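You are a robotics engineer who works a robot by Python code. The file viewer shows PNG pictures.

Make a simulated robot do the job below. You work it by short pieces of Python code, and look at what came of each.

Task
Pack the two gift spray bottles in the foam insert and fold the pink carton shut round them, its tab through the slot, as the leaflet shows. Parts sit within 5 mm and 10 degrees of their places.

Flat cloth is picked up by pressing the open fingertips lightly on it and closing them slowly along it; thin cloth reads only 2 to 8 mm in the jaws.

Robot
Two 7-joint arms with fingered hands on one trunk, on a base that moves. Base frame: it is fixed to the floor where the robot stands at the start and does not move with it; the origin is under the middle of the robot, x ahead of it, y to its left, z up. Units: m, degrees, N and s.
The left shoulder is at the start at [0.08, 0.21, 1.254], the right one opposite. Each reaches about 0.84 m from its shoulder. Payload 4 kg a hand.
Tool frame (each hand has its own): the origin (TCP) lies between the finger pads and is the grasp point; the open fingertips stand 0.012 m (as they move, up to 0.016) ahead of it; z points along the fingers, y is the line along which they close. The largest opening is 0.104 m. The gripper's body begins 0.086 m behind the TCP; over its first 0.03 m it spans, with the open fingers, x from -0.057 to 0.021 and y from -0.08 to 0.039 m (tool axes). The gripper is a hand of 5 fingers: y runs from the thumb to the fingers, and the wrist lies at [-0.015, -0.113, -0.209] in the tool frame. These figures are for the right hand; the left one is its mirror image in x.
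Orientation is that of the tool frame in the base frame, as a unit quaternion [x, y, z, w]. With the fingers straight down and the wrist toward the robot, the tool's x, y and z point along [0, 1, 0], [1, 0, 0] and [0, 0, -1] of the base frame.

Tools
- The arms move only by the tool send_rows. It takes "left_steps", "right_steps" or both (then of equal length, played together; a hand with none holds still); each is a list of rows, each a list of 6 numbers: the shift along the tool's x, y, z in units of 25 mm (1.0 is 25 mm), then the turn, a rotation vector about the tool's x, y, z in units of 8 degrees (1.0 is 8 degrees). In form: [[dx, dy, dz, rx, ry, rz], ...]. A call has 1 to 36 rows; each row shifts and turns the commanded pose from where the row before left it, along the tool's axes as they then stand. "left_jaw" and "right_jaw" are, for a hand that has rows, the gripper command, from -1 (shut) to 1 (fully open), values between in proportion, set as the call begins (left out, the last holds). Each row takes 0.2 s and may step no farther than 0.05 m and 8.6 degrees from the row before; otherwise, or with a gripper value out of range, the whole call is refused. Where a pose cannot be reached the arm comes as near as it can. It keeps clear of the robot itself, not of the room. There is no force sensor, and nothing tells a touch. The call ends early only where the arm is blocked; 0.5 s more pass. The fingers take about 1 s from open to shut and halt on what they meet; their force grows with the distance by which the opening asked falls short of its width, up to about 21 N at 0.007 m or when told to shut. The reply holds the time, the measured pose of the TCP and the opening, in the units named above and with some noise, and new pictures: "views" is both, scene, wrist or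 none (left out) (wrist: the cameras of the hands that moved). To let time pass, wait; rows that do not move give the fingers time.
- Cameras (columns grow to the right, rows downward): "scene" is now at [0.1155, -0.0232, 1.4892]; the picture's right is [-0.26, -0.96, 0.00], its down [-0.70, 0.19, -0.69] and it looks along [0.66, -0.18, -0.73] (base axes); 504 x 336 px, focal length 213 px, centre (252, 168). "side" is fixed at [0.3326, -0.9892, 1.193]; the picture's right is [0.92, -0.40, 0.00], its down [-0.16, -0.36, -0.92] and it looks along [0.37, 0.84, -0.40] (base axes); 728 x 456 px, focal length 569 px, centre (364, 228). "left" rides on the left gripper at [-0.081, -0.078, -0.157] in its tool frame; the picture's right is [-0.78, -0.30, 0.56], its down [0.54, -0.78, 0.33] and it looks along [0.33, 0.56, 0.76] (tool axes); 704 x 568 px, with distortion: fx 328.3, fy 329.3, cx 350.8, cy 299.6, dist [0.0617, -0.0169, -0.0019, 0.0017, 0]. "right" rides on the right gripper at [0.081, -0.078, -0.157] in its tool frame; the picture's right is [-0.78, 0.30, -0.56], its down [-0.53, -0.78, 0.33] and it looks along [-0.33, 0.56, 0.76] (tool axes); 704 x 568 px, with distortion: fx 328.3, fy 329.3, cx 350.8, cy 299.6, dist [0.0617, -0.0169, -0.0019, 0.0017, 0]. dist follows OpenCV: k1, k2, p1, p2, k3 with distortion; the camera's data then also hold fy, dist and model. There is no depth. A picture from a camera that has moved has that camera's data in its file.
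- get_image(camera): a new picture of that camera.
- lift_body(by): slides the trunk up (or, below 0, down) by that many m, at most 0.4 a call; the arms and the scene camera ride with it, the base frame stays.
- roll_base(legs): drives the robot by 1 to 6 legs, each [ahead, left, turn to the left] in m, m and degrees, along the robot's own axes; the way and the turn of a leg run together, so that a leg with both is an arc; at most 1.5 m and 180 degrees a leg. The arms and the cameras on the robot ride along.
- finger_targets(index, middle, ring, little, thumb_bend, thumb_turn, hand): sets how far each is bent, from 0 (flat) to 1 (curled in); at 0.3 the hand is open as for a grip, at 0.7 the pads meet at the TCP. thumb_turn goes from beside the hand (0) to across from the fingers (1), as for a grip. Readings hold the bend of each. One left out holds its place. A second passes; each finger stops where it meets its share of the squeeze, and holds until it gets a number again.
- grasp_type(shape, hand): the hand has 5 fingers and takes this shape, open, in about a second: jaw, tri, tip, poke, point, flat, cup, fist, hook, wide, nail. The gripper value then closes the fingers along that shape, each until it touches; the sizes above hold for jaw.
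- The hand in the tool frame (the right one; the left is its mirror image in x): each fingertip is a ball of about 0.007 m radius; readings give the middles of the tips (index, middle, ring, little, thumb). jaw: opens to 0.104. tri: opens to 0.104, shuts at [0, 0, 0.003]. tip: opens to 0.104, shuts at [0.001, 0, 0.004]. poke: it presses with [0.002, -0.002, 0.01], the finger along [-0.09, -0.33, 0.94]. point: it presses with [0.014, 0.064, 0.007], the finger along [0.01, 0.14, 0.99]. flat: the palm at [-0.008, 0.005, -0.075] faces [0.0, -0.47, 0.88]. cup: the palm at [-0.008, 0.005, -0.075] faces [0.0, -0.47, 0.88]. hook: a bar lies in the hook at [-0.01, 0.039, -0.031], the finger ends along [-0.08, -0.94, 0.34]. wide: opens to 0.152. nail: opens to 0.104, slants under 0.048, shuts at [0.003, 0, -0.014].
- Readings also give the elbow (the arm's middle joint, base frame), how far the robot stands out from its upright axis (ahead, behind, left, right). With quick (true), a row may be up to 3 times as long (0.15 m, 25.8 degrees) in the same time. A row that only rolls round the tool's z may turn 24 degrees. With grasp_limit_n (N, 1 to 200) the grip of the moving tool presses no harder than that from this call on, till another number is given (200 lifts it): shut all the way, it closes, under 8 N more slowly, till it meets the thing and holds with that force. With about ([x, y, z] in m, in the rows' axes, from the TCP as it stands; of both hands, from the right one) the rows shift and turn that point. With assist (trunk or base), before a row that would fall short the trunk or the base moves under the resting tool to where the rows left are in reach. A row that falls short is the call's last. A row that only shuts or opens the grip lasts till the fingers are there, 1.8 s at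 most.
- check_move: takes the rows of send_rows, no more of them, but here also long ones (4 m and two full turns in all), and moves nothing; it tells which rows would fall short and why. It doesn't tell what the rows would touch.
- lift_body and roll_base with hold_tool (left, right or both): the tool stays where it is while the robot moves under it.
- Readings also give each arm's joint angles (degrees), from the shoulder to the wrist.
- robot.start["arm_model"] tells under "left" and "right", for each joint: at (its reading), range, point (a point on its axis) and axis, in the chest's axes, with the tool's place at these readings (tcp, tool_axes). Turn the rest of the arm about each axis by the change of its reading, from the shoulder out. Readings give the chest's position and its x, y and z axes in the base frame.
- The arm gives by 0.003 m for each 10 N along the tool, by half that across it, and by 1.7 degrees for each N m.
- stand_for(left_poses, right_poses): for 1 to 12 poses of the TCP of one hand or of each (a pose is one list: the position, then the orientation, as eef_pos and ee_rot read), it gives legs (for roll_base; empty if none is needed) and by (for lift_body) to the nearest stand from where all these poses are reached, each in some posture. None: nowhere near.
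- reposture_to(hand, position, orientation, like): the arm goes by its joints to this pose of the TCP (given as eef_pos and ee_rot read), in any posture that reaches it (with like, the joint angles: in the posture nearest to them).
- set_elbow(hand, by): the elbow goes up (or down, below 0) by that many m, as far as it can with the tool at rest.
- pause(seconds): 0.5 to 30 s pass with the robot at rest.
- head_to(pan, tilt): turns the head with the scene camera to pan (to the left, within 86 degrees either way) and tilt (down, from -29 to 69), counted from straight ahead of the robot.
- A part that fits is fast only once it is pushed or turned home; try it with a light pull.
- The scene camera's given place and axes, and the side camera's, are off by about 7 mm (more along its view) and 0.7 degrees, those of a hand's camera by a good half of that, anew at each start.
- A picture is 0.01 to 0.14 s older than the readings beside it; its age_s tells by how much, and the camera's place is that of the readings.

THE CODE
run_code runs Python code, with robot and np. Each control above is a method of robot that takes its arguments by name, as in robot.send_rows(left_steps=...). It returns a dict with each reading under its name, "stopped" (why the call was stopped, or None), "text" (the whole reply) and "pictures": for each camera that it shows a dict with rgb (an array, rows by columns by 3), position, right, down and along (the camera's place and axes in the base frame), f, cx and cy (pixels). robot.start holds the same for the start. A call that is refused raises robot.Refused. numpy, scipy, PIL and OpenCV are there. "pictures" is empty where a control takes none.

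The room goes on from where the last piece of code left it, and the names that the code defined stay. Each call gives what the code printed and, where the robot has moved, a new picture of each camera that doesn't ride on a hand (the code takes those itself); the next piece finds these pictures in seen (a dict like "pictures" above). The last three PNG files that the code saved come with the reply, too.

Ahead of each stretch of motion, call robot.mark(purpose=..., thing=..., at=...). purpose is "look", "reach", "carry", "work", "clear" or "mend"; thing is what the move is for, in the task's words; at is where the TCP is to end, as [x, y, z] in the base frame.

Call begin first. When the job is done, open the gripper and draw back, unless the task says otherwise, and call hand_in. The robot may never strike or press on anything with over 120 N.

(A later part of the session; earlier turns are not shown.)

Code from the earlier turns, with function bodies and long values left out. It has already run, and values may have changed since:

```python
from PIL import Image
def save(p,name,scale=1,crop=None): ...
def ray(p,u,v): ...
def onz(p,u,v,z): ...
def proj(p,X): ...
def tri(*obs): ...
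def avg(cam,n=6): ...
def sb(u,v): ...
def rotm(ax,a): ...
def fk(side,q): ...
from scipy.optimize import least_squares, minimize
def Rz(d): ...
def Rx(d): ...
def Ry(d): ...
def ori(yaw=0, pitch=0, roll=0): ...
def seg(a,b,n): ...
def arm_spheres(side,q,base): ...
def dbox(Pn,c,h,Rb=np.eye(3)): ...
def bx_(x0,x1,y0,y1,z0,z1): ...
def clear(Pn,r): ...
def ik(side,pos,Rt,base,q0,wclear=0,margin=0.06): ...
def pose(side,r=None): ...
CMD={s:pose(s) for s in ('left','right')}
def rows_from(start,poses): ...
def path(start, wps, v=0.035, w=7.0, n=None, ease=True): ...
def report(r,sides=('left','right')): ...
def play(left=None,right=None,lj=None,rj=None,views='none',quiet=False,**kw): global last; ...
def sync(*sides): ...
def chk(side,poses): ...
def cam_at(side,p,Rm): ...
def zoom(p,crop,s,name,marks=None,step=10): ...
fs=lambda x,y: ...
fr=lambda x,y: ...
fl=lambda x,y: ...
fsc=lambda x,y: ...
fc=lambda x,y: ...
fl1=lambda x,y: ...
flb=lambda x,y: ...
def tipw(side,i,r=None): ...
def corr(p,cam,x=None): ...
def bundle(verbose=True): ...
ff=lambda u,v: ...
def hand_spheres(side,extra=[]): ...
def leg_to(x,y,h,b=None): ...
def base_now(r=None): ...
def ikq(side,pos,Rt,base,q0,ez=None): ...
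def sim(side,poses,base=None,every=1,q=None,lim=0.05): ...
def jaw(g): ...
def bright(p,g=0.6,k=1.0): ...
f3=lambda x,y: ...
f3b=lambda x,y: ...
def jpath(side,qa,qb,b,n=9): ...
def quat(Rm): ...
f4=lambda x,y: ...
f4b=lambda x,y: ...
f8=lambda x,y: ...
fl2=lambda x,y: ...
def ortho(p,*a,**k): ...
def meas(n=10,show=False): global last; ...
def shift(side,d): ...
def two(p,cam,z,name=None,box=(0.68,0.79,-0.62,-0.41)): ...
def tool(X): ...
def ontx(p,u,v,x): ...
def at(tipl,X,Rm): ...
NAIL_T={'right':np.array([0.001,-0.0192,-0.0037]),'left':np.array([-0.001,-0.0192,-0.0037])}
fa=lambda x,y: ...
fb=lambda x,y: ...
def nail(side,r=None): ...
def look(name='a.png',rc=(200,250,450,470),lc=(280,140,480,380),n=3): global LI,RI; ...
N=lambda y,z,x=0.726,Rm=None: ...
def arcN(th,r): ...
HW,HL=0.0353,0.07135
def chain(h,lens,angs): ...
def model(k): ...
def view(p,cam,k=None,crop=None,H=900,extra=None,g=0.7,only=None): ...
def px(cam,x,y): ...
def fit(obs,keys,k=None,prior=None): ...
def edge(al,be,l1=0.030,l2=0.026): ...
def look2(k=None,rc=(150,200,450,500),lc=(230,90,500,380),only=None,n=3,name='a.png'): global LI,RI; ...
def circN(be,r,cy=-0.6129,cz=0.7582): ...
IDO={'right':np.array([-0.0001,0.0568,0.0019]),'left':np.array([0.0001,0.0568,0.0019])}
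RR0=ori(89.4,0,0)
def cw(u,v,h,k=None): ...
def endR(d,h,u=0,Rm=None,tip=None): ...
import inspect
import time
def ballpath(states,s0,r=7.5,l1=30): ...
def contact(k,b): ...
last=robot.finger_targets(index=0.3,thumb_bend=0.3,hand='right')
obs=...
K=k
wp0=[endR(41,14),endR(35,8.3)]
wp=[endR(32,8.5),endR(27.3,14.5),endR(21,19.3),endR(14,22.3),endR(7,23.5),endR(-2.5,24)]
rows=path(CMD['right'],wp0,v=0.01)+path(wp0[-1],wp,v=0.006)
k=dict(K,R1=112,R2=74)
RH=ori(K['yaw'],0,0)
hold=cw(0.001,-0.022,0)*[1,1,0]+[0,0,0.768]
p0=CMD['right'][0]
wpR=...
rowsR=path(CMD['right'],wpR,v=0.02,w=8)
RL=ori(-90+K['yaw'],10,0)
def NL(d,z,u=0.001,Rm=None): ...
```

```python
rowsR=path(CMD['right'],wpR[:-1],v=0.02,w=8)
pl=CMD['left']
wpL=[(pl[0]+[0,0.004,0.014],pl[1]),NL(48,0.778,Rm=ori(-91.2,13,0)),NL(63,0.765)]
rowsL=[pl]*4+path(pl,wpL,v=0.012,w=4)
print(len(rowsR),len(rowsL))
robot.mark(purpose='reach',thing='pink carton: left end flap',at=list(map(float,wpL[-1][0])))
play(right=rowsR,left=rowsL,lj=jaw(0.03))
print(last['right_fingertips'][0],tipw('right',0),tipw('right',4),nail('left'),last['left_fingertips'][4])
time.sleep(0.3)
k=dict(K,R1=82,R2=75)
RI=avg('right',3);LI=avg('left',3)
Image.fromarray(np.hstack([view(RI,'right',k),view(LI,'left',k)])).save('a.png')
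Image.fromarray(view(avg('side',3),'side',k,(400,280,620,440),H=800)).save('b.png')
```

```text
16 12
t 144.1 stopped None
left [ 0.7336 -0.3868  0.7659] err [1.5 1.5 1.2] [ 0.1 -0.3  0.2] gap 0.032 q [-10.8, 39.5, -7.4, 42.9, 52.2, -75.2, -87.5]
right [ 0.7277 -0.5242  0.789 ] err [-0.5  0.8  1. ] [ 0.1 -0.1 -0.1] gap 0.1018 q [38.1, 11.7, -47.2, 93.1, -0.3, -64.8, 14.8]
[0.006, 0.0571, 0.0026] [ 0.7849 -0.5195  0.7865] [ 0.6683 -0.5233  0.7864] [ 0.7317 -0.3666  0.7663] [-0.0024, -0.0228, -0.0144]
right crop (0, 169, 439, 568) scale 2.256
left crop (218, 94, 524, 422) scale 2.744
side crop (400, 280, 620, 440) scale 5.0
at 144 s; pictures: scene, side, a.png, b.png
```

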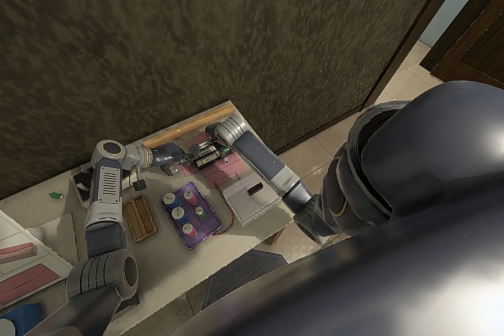

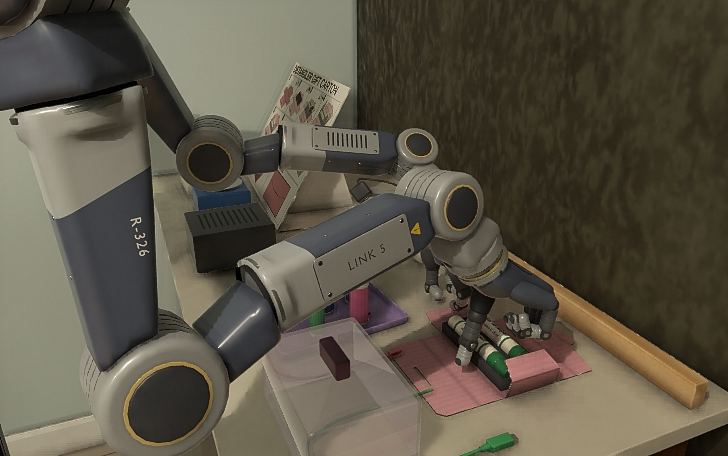

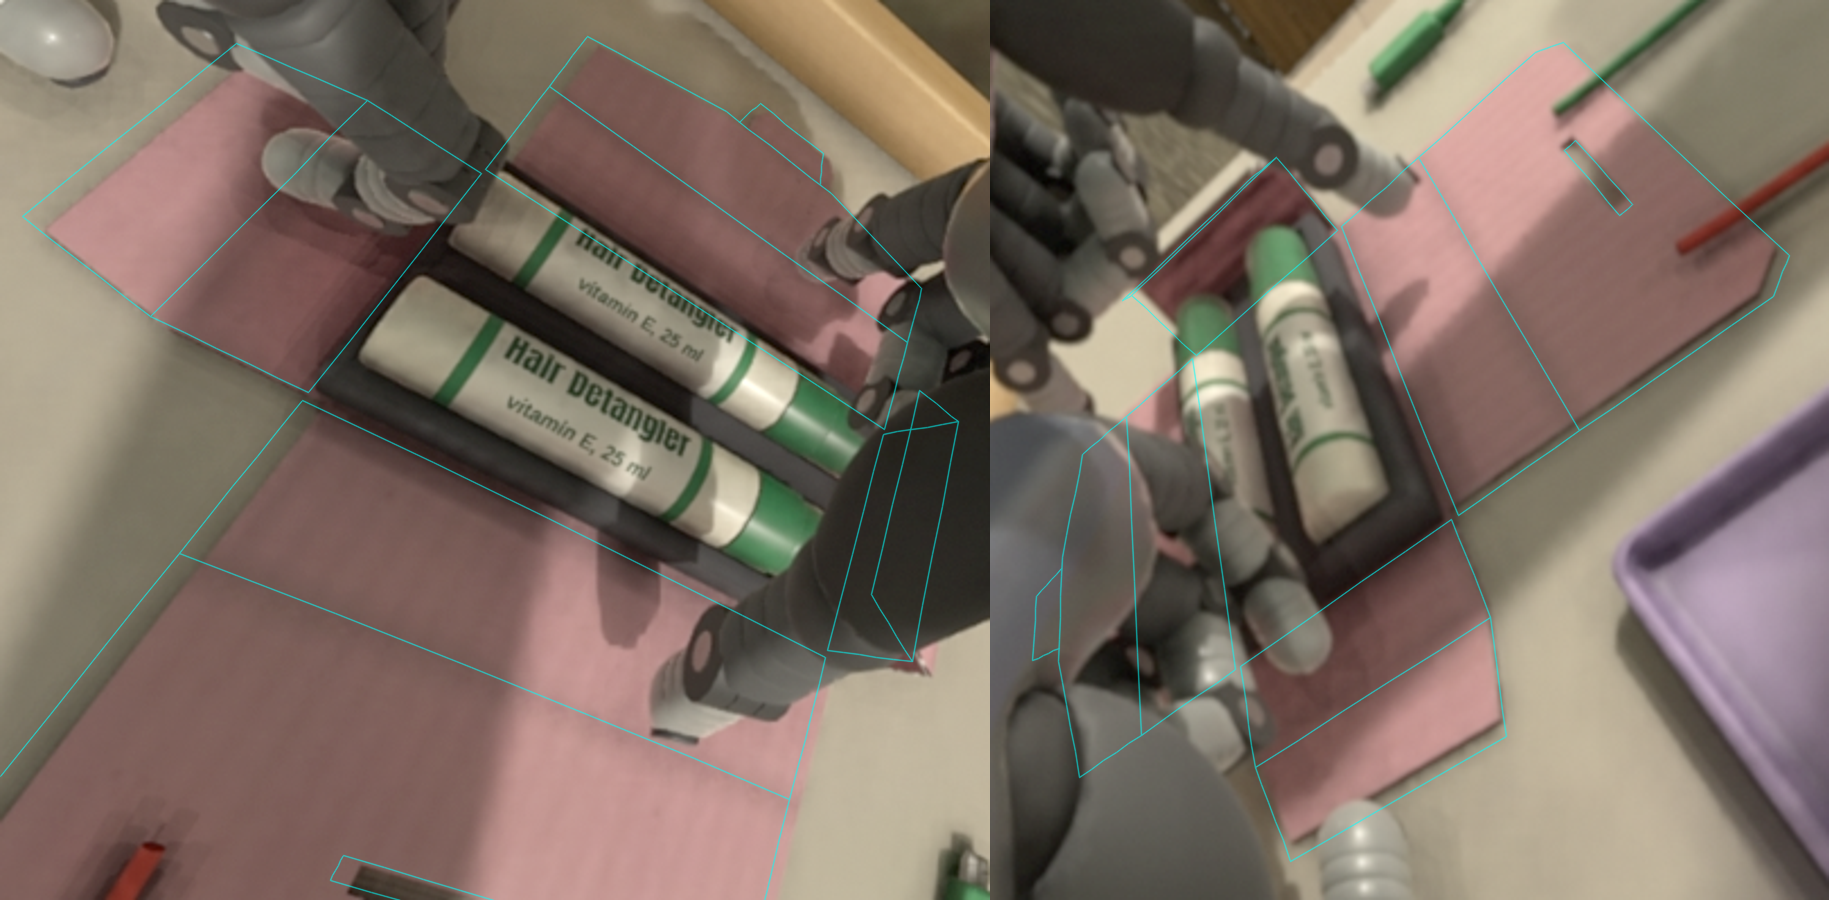

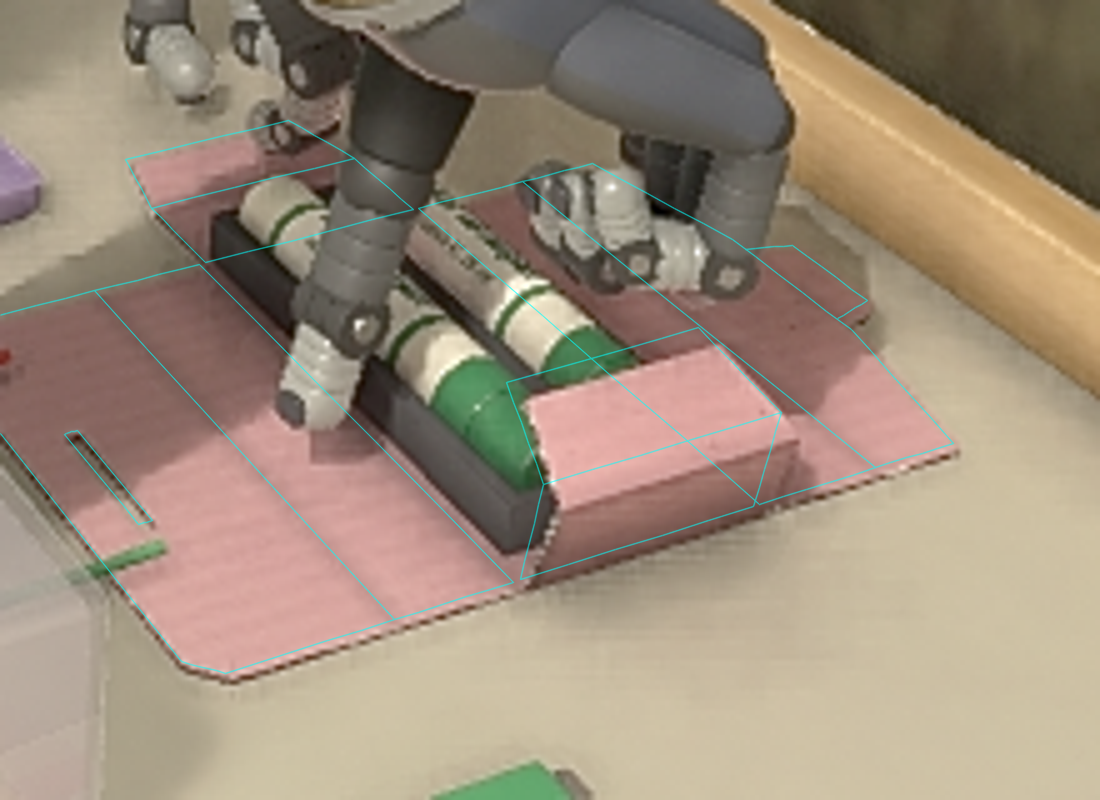

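```python
obs=[('L2n',px('right',47,231)),('L0n',px('right',321,400)),('L2f',px('right',252,73)),('L2n',px('left',512,718)),('L2f',px('left',300,843)),('N2l',px('left',770,286)),
('R0n',px('side',528,586)),('R1n',px('side',556,510)),('R2n',px('side',530,398)),('R2f',px('side',718,346)),('R1f',px('side',799,439)),('N2r',px('side',230,680)),('F2r',px('side',958,453))]
k=fit(obs,['x','y','yaw','R1','R2'],dict(K,R1=75,R2=85))
K=k
Image.fromarray(np.hstack([view(RI,'right',k,(0,169,250,400)),view(LI,'left',k,(280,240,460,440))])).save('a.png')
```

```text
{'x': 0.7266, 'y': -0.5072, 'yaw': -1.334, 'R1': 74.4849, 'R2': 77.1222} res px [-1.1  0.2  2.   2.2  1.  -7.1 -0.1 -0.7 -0.1 -0.9  2.4 -1.  -0.2  1.2  0.9 -0.2 -0.8  0.3  0.6 -0.4  0.4 -0.6 -0.1  1.1  0.9  0.2]
right crop (0, 169, 250, 400) scale 3.896
left crop (280, 240, 460, 440) scale 4.5
at 144 s; pictures: a.png
```

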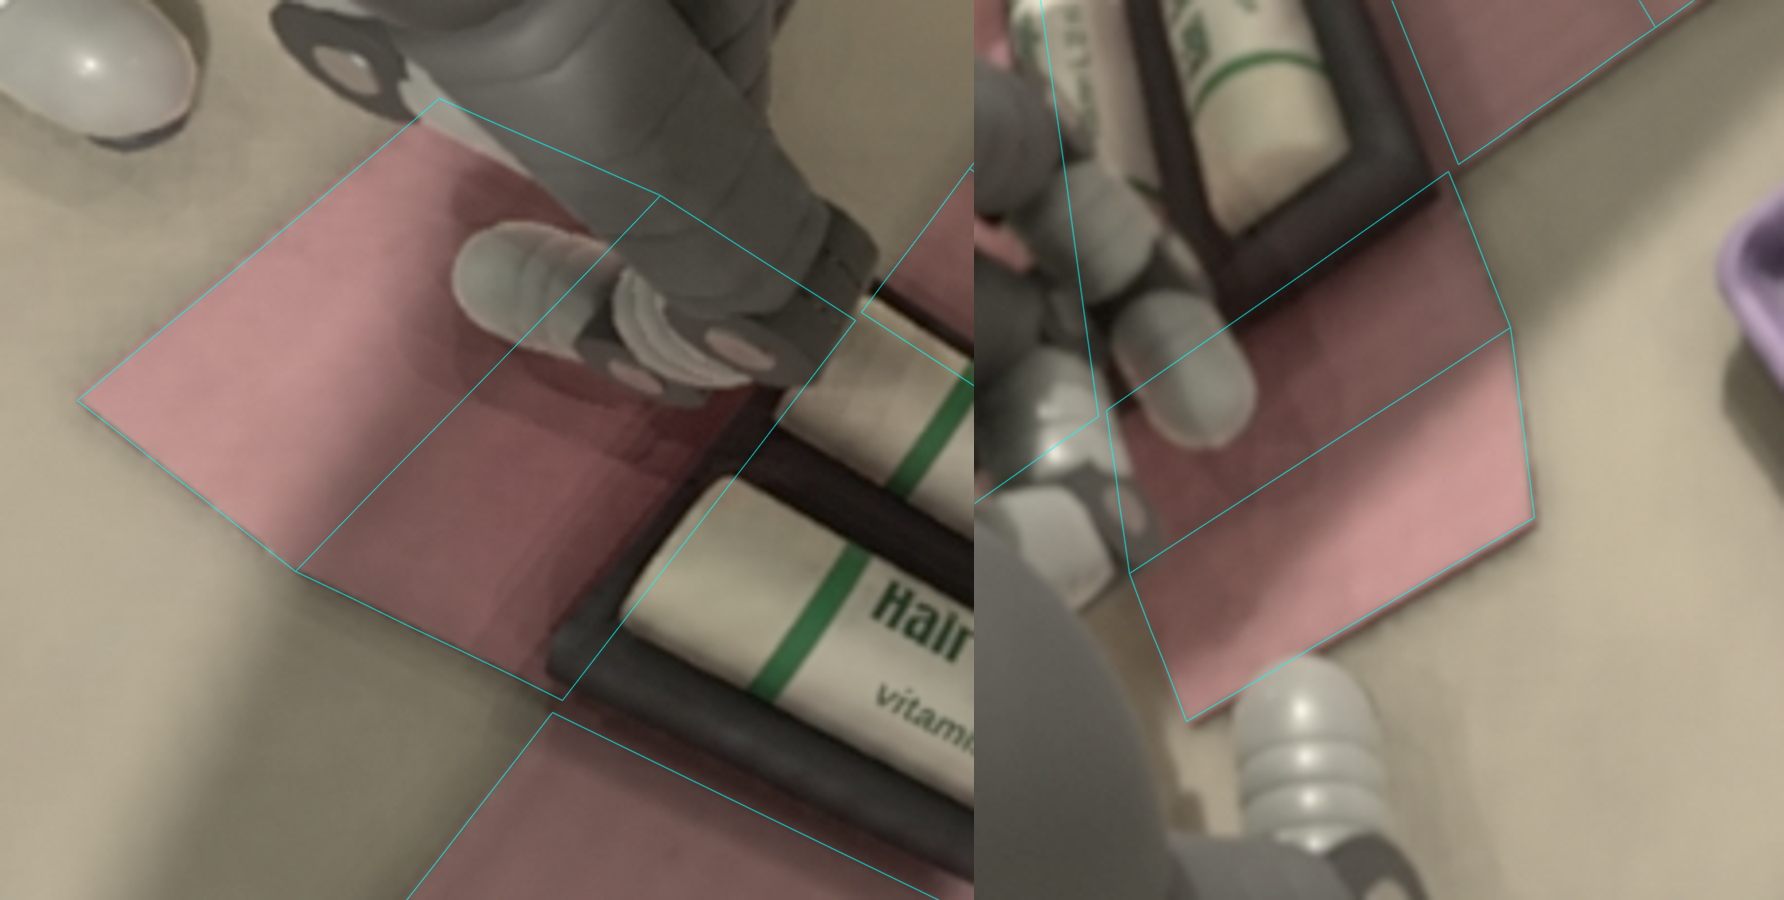

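```python
RH=ori(K['yaw'],0,0)
hold=np.array([0.7282,-0.525,0.7678])
RL=ori(-90+K['yaw'],10,0)
wpL=[NL(62,0.7595,u=0),NL(59,0.757,u=0)]
rowsL=path(CMD['left'],wpL,n=4)+path(wpL[-1],[NL(52,0.757,u=0)],n=3)
robot.mark(purpose='work',thing='pink carton: left end flap',at=list(map(float,rowsL[-1][0])))
play(right=path(CMD['right'],[(hold,RH)],n=4),left=rowsL)
def dL(X): return round(float(((Rz(-K['yaw'])@(np.array(X)-[K['x'],K['y'],0]))[1]-HL)*1e3),1),round(float((X[2]-K['z'])*1e3),1)
print(tipw('right',0),tipw('right',4),nail('left'),dL(nail('left')),last['left_fingertips'][4])
def lookL(k,rc=(0,169,250,400),lc=(280,240,460,440)):
    global RI,LI
    RI=avg('right',3);LI=avg('left',3)
    a=view(RI,'right',k,rc);print('left starts at',a.shape[1])
    Image.fromarray(np.hstack([a,view(LI,'left',k,lc)])).save('a.png')
lookL(K,rc=(0,130,250,370))
Image.fromarray(view(avg('side',3),'side',K,(400,270,500,350),H=700)).save('b.png')
```

```text
t 145.7 stopped None
left [ 0.7303 -0.4009  0.759 ] err [0.3 2.6 2.3] [-0.2 -0.3  0.3] gap 0.0291 q [-12.7, 39.9, -7.3, 40.7, 52.7, -72.8, -87.7]
right [ 0.7286 -0.5243  0.77  ] err [0.4 0.7 2.2] [ 0.1 -0.2  0. ] gap 0.103 q [38.0, 10.9, -47.0, 89.9, -0.9, -61.0, 14.8]
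[ 0.7866 -0.5188  0.7682] [ 0.6685 -0.5231  0.769 ] [ 0.7284 -0.3807  0.7593] (55.2, -1.3) [-0.0024, -0.0228, -0.0144]
right crop (0, 130, 250, 370) scale 3.75
left starts at 937
left crop (280, 240, 460, 440) scale 4.5
side crop (400, 270, 500, 350) scale 8.75
at 146 s; pictures: scene, side, a.png, b.png
```

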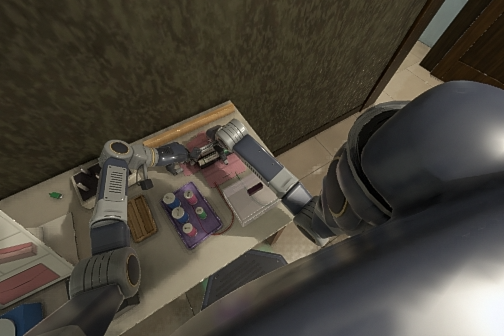

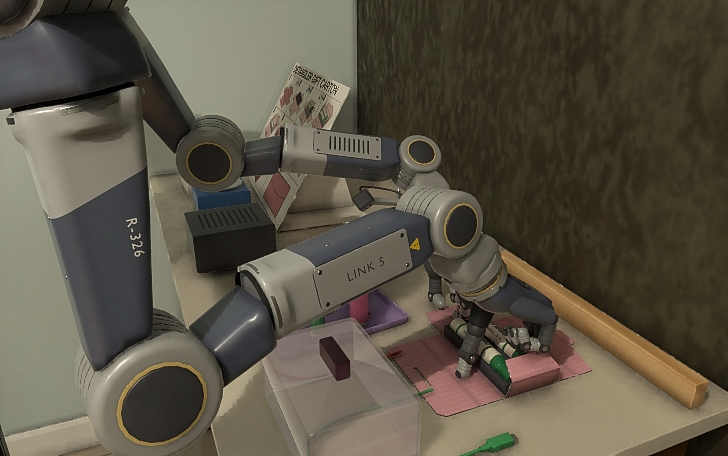

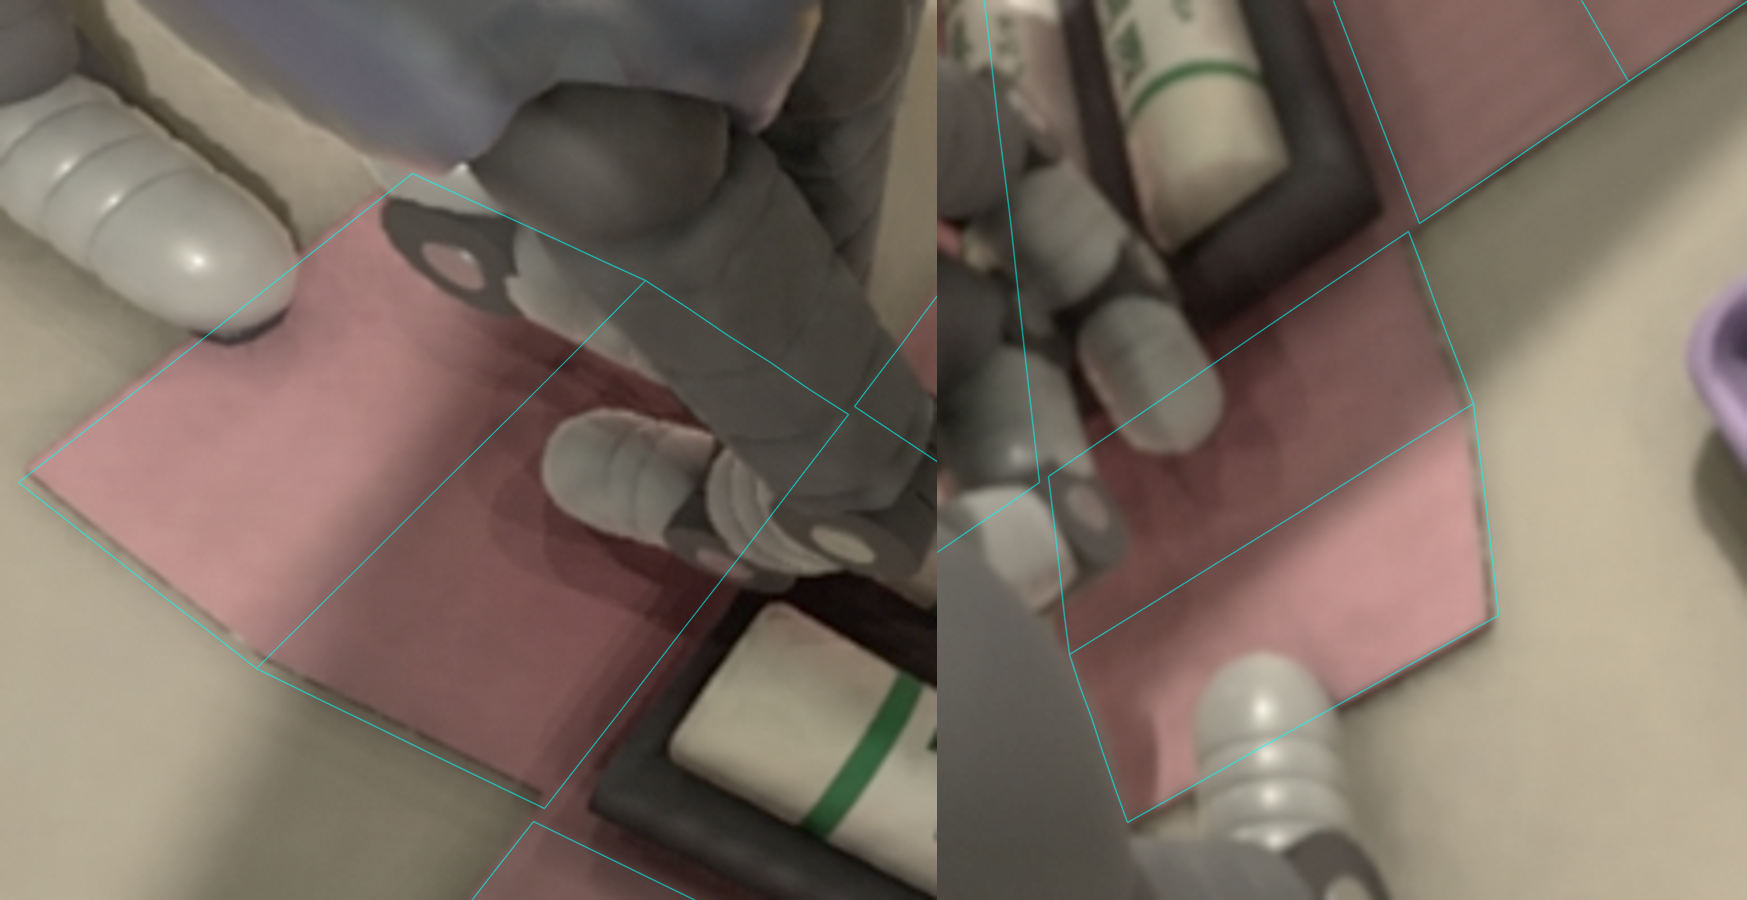

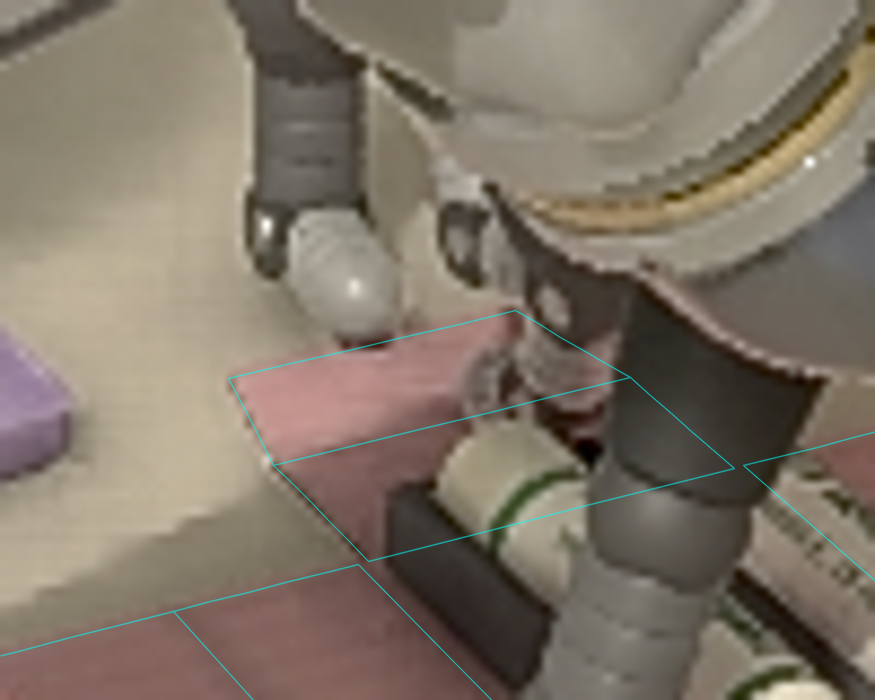

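```python
def circL(be,r=24.0,u=0): return NL(30+r*np.cos(np.radians(be))-1.2,0.7590+r*1e-3*np.sin(np.radians(be)),u=u)
rowsL=[NL(52,0.7595,u=0),circL(8),circL(16),circL(24)]
robot.mark(purpose='work',thing='pink carton: left end flap',at=list(map(float,rowsL[-1][0])))
play(left=rowsL)
print(nail('left'),dL(nail('left')),last['left_fingertips'][4])
k=dict(K,L2=22)
lookL(k,rc=(0,130,250,370))
Image.fromarray(view(avg('side',3),'side',k,(400,270,500,350),H=700)).save('b.png')
```

```text
t 146.8 stopped None
left [ 0.7308 -0.4034  0.7701] err [0.8 1.4 1.6] [ 0.  -0.2 -0.1] gap 0.0299 q [-12.7, 40.4, -7.5, 42.1, 52.4, -74.3, -86.4]
[ 0.729  -0.3832  0.7705] (52.7, 9.9) [-0.0024, -0.0228, -0.0144]
right crop (0, 130, 250, 370) scale 3.75
left starts at 937
left crop (280, 240, 460, 440) scale 4.5
side crop (400, 270, 500, 350) scale 8.75
at 147 s; pictures: scene, side, a.png, b.png
```

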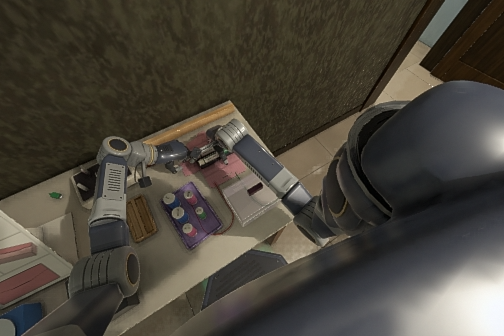

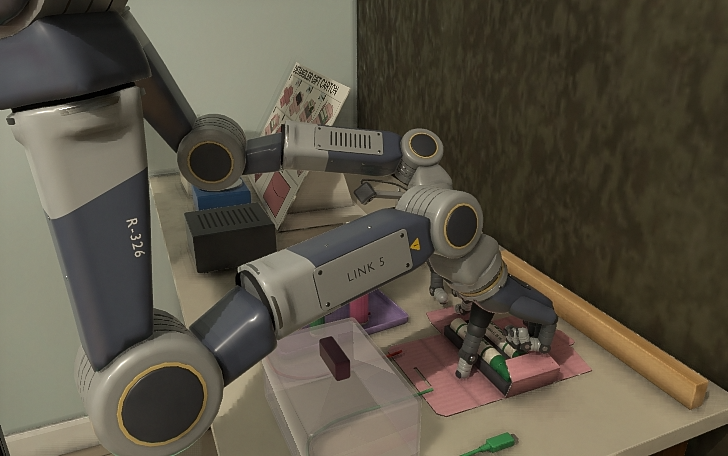

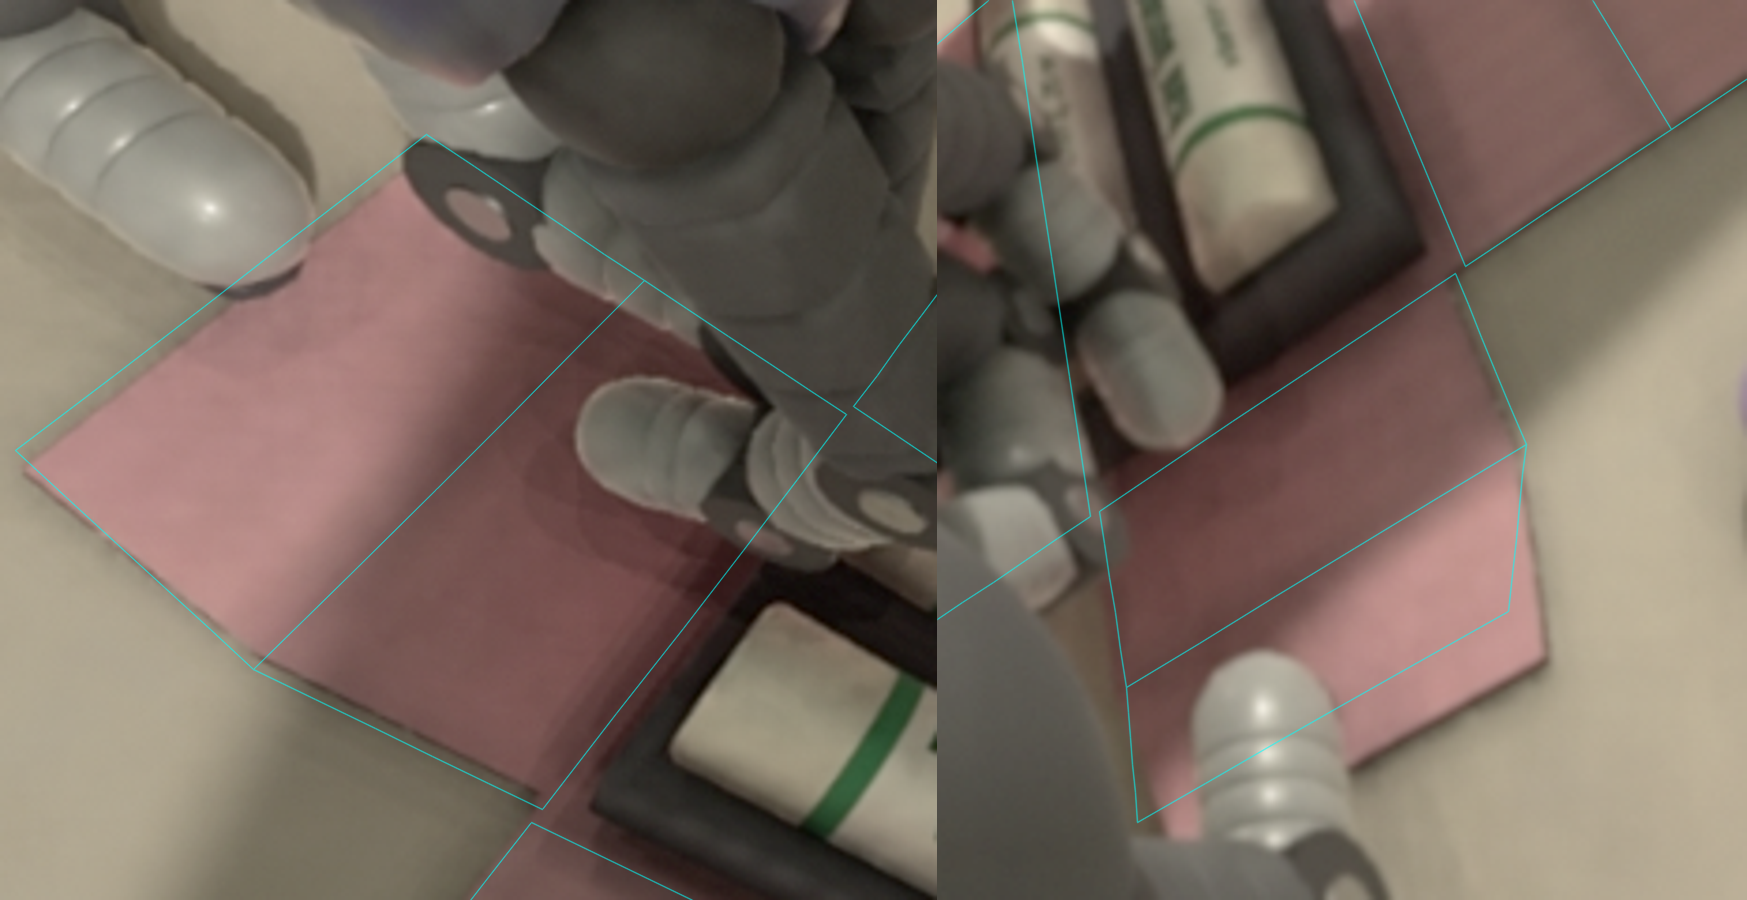

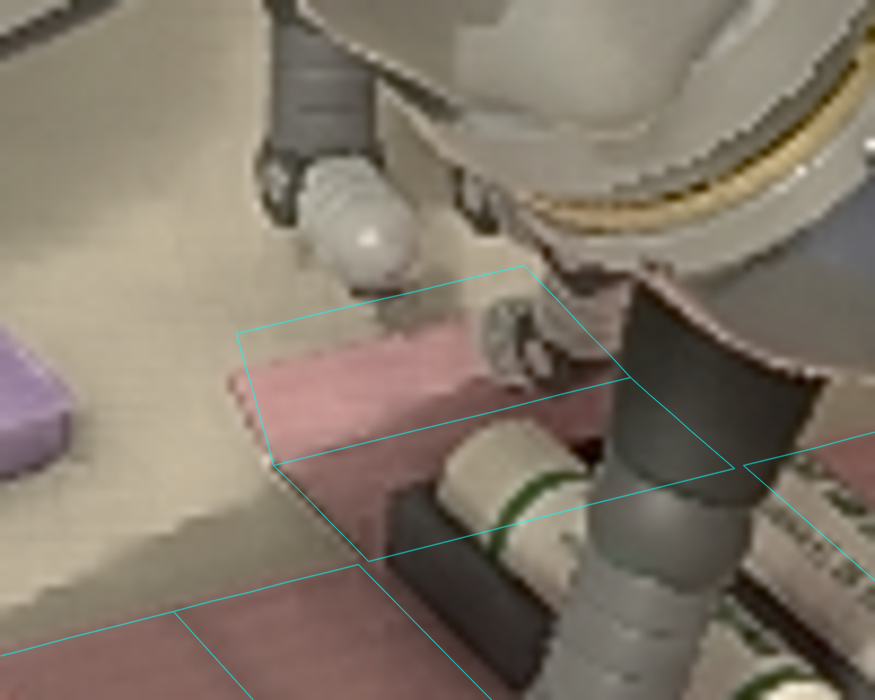

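```python
def tri2(a,b):
    return tri([a[0],b[0]],[a[1:],b[1:]]) if 'uvs' in inspect.getsource(tri) else None
def triP(obs):
    f=lambda X:np.concatenate([proj(c,X)[0]-[u,v] for c,u,v in obs])
    s=least_squares(f,[0.73,-0.45,0.77]);return s.x,s.fun.round(1)
for nm,a,b in (('down',(243,342),(366,347)),('up',(262,296),(378,297)),('corner',(25,470),(228,380))):
    X,res=triP([px('right',*a),px('side',*b)]);print(nm,X.round(4),dL(X),res)
Image.fromarray(np.hstack([view(RI,'right',False,(30,160,110,230),H=700,extra=[nail('left'),tipw('left',4)]),view(avg('side',6),'side',False,(420,280,465,320),H=700,extra=[nail('left'),tipw('left',4)])])).save('a.png')
```

```text
down [ 0.7258 -0.3834  0.7628] (52.4, 2.2) [ 0. -0. -0.  0.]
up [ 0.7269 -0.3855  0.7733] (50.4, 12.7) [-0.1  0.   0.3 -0.1]
corner [ 0.7039 -0.3784  0.7593] (56.9, -1.3) [-0.1  0.1  0.8 -0. ]
right crop (30, 160, 110, 230) scale 10.0
side crop (420, 280, 465, 320) scale 17.5
at 147 s; pictures: a.png
```

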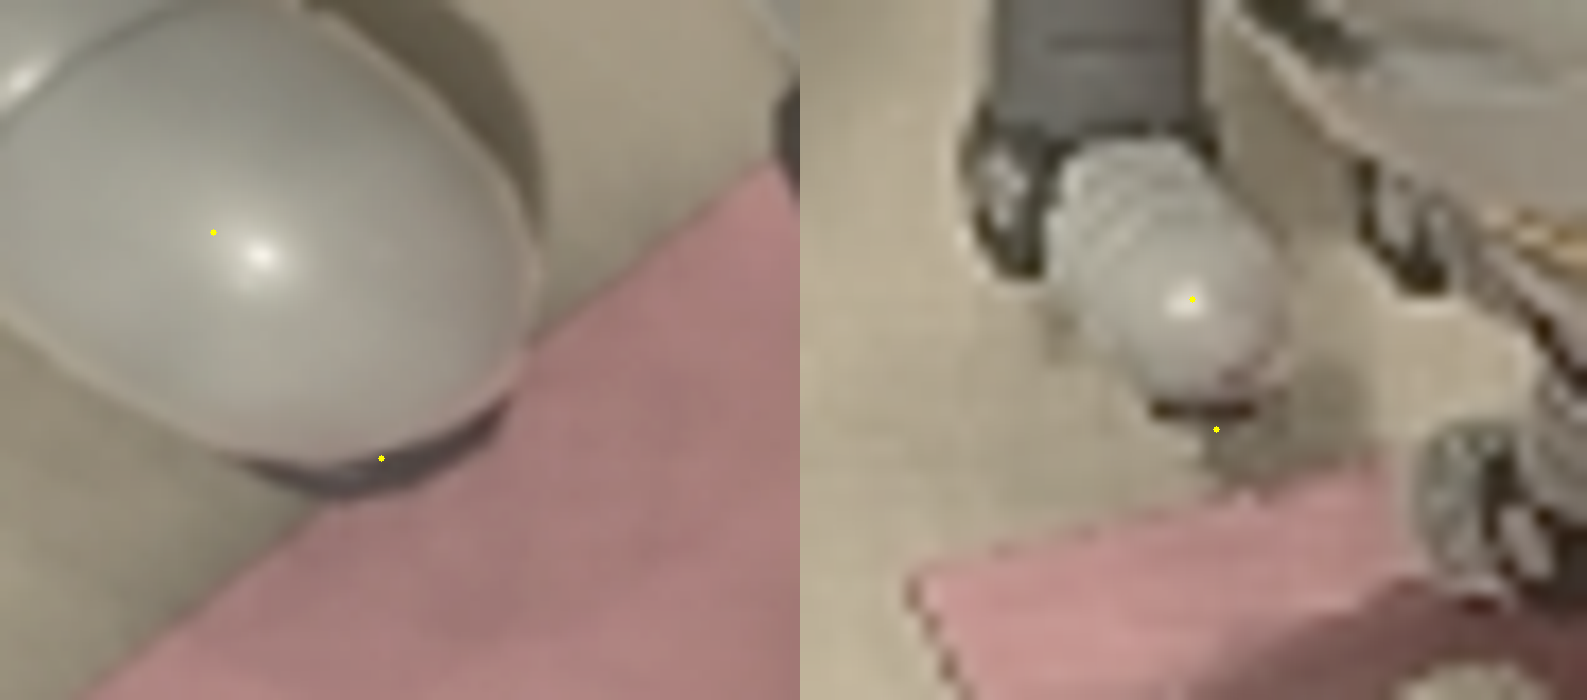

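```python
VN={'left':np.array([-0.0018,-0.0166,-0.0065]),'right':np.array([0.0011,-0.0162,-0.0064])}
RL1=ori(-90+K['yaw'],1,0)
def VL(d,z,u=0.0,Rm=None):
    X=cw(u,HL+d*1e-3,0);X[2]=z
    return at(VN['left'],X,RL1 if Rm is None else Rm)
def vn(side,r=None):
    r=r or last;p,Rm=pose(side,r);return p+Rm@VN[side]
wp=[VL(59,0.768,Rm=ori(-90+K['yaw'],4,0)),VL(60.5,0.7605),VL(59.5,0.7565)]
rowsL=path(CMD['left'],wp,n=5)+path(wp[-1],[VL(51.5,0.7565)],n=4)
robot.mark(purpose='mend',thing='pink carton: left end flap',at=list(map(float,rowsL[-1][0])))
play(left=rowsL)
print(vn('left'),dL(vn('left')),last['left_fingertips'][4],tipw('left',0),tipw('left',4))
lookL(K,rc=(0,130,250,370))
Image.fromarray(np.hstack([view(RI,'right',False,(30,175,110,245),H=700,extra=[vn('left'),tipw('left',4)]),view(avg('side',6),'side',False,(420,285,465,325),H=700,extra=[vn('left'),tipw('left',4)])])).save('b.png')
```

```text
t 149.1 stopped None
left [ 0.7329 -0.3978  0.7553] err [2.  3.4 5. ] [-0.6 -0.2 -0. ] gap 0.0281 q [-14.3, 42.4, -10.9, 39.9, 45.8, -72.4, -81.2]
[ 0.7315 -0.381   0.7613] (55.0, 0.7) [-0.0024, -0.0228, -0.0144] [ 0.7313 -0.4177  0.7701] [ 0.731  -0.3746  0.769 ]
right crop (0, 130, 250, 370) scale 3.75
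left starts at 937
left crop (280, 240, 460, 440) scale 4.5
right crop (30, 175, 110, 245) scale 10.0
side crop (420, 285, 465, 325) scale 17.5
at 149 s; pictures: scene, side, a.png, b.png
```

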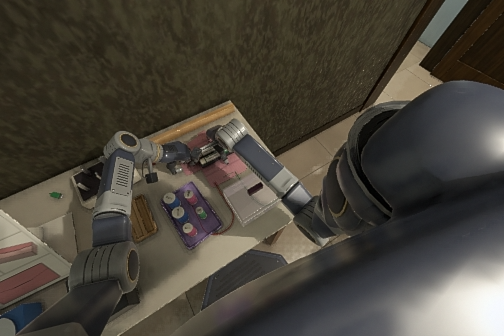

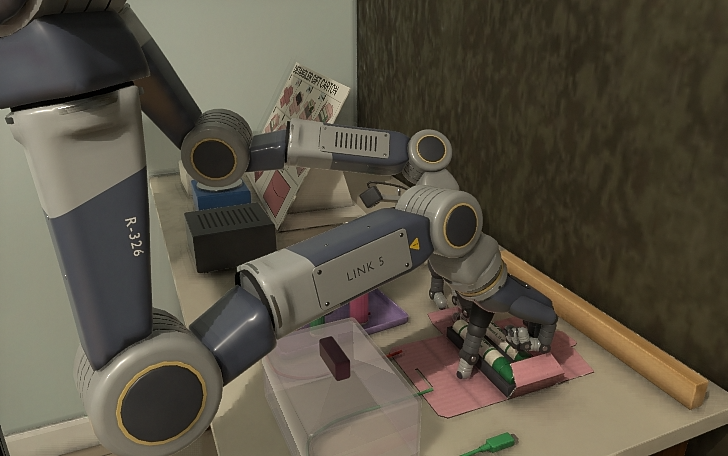

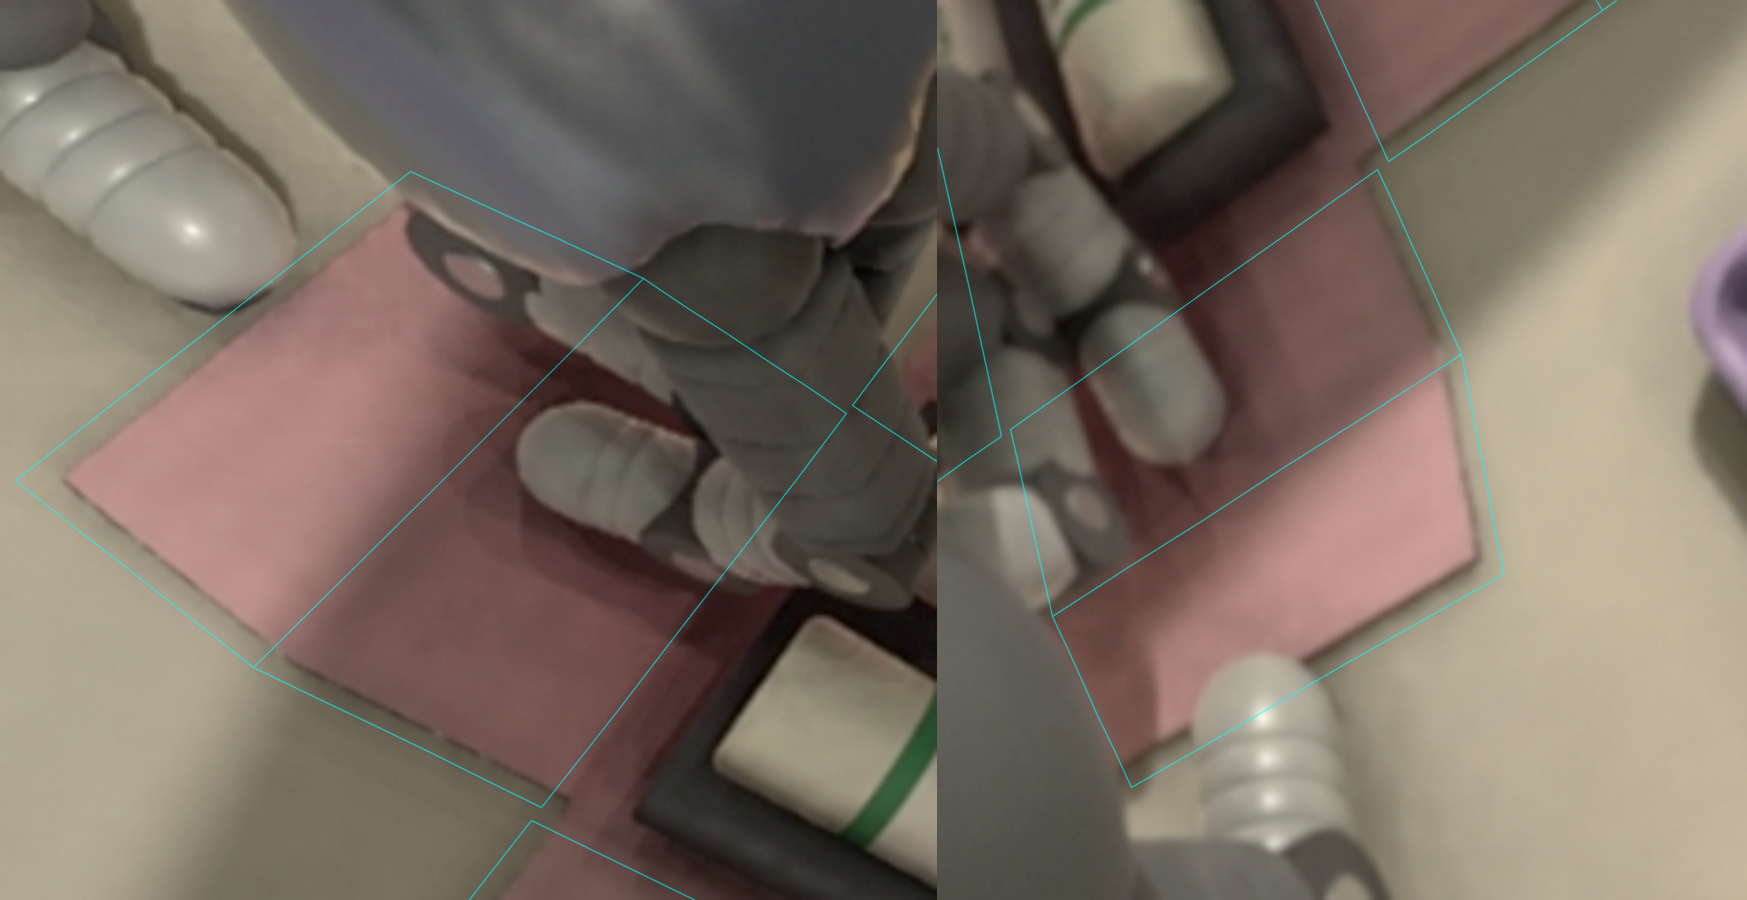

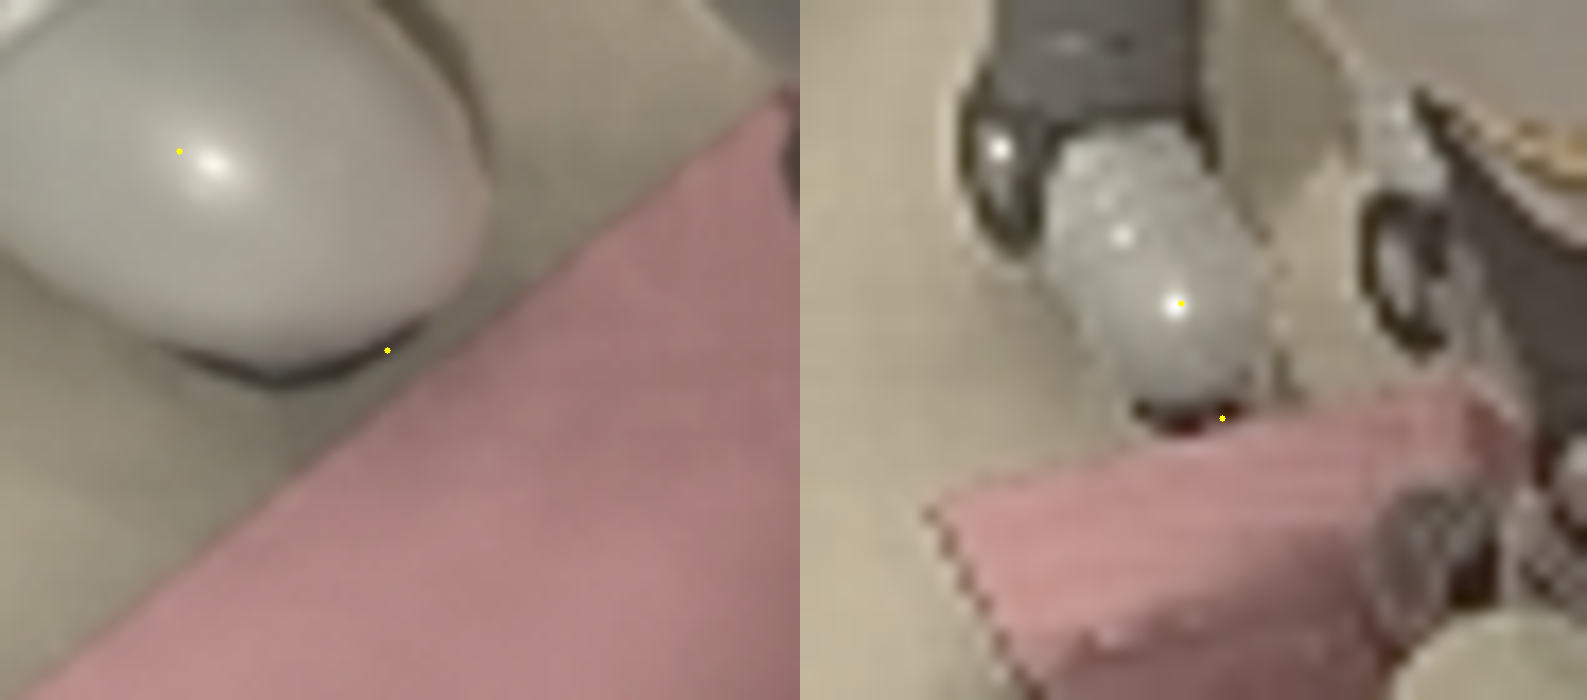

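```python
_=view(RI,'right',K,(0,130,250,370));_=view(LI,'left',K,(280,240,460,440))
_s=view(avg('side',4),'side',K,(400,280,620,440),H=800);Image.fromarray(_s).save('b.png')
obs=[('L2n',px('right',64,482)),('L2f',px('right',408,203)),('L0n',px('right',568,798)),('L2n',px('left',539,557)),('L0n',px('left',424,166)),('L1n',px('left',509,367))]
k=fit(obs,['x','y','yaw'],K)
```

```text
right crop (0, 130, 250, 370) scale 3.75
left crop (280, 240, 460, 440) scale 4.5
side crop (400, 280, 620, 440) scale 5.0
{'x': 0.7298, 'y': -0.5091, 'yaw': -0.3733} res px [-3.6  0.9  5.  -7.9  1.5  1.   2.5  0.7 -0.4 -0.3 -0.6 -4.9]
at 149 s; pictures: b.png
```

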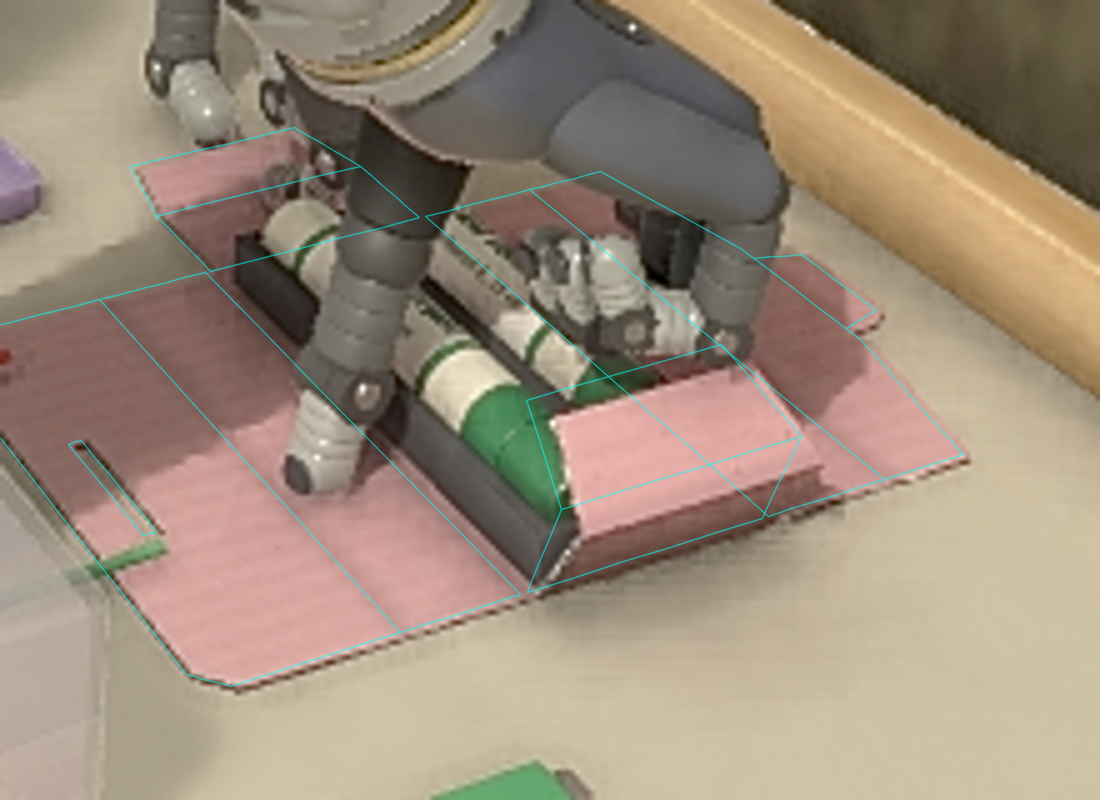

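```python
obs+=[('N2r',px('side',237,690)),('F2r',px('side',970,461)),('T1r',px('side',885,318)),('R0n',px('side',537,598)),('R1n',px('side',583,535)),('R2n',px('side',553,420)),('R2f',px('side',748,366)),('R1f',px('side',822,467)),('L2n',px('side',137,172))]
obs=[o for o in obs if not (o[0]=='L2f')]
K=fit(obs,['x','y','yaw','R1','R2'],dict(K,R1=63))
robot.mark(purpose='mend',thing='pink carton: left end flap',at=list(map(float,CMD['left'][0])))
play(left=[(CMD['left'][0]+[0,0.001,0.0012],CMD['left'][1])],right=[(CMD['right'][0]+[0,0,-0.0012],CMD['right'][1])])
last=robot.finger_targets(index=0.86,hand='left')
report(last)
print(vn('left'),dL(vn('left')),last['left_fingertips'],last['left_bend'],tipw('left',0),tipw('left',4))
time.sleep(0.5)
lookL(K,rc=(0,130,250,370))
Image.fromarray(np.hstack([view(RI,'right',False,(30,175,110,245),H=700,extra=[vn('left'),tipw('left',4)]),view(avg('side',6),'side',False,(420,285,465,325),H=700,extra=[vn('left'),tipw('left',4)])])).save('b.png')
```

```text
{'x': 0.7278, 'y': -0.5096, 'yaw': -1.835, 'R1': 63.2657, 'R2': 83.419} res px [-1.  -1.5  0.6  1.1  0.5  2.1 -0.1 -0.1 -1.3 -3.9 -0.3 -0.2  0.8  0.   0.6 -0.5 -0.5 -0.3 -0.1  0.3 -0.2  0.2  0.2 -0.2  0.7 -0.8  0.8 -0.8]
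t 149.7 stopped None
left [ 0.7322 -0.3972  0.7557] err [1.3 3.  4.2] [-0.4 -0.1  0.1] gap 0.0288 q [-14.3, 42.3, -11.0, 40.3, 45.5, -72.6, -80.8]
right [ 0.7293 -0.5262  0.7697] err [ 1.1 -1.2  3.1] [ 0.1 -0.4  0. ] gap 0.1028 q [38.0, 11.0, -47.0, 89.7, -0.9, -60.7, 14.7]
t 150.5 stopped None
left [ 0.7322 -0.4003  0.7558] err [ 1.3 -0.1  4.3] [-0.4 -0.2  0.2] gap 0.0268 q [-14.4, 42.4, -11.0, 40.2, 45.5, -72.4, -80.6]
right [ 0.7294 -0.5263  0.7696] err [ 1.2 -1.3  3. ] [ 0.1 -0.2  0. ] gap 0.1028 q [38.0, 11.0, -47.0, 89.7, -0.8, -60.8, 14.7]
[ 0.7307 -0.3835  0.7619] (54.8, 1.3) [[-0.0029, 0.0195, -0.0133], [0.0088, -0.0041, -0.047], [0.0249, -0.0067, -0.0549], [0.0362, -0.0079, -0.062], [-0.0024, -0.0228, -0.0144]] [0.71, 0.93, 0.95, 0.96, 0.5, 1.0] [ 0.7289 -0.4194  0.7696] [ 0.7302 -0.3771  0.7696]
right crop (0, 130, 250, 370) scale 3.75
left starts at 937
left crop (280, 240, 460, 440) scale 4.5
right crop (30, 175, 110, 245) scale 10.0
side crop (420, 285, 465, 325) scale 17.5
at 151 s; pictures: scene, side, a.png, b.png
```

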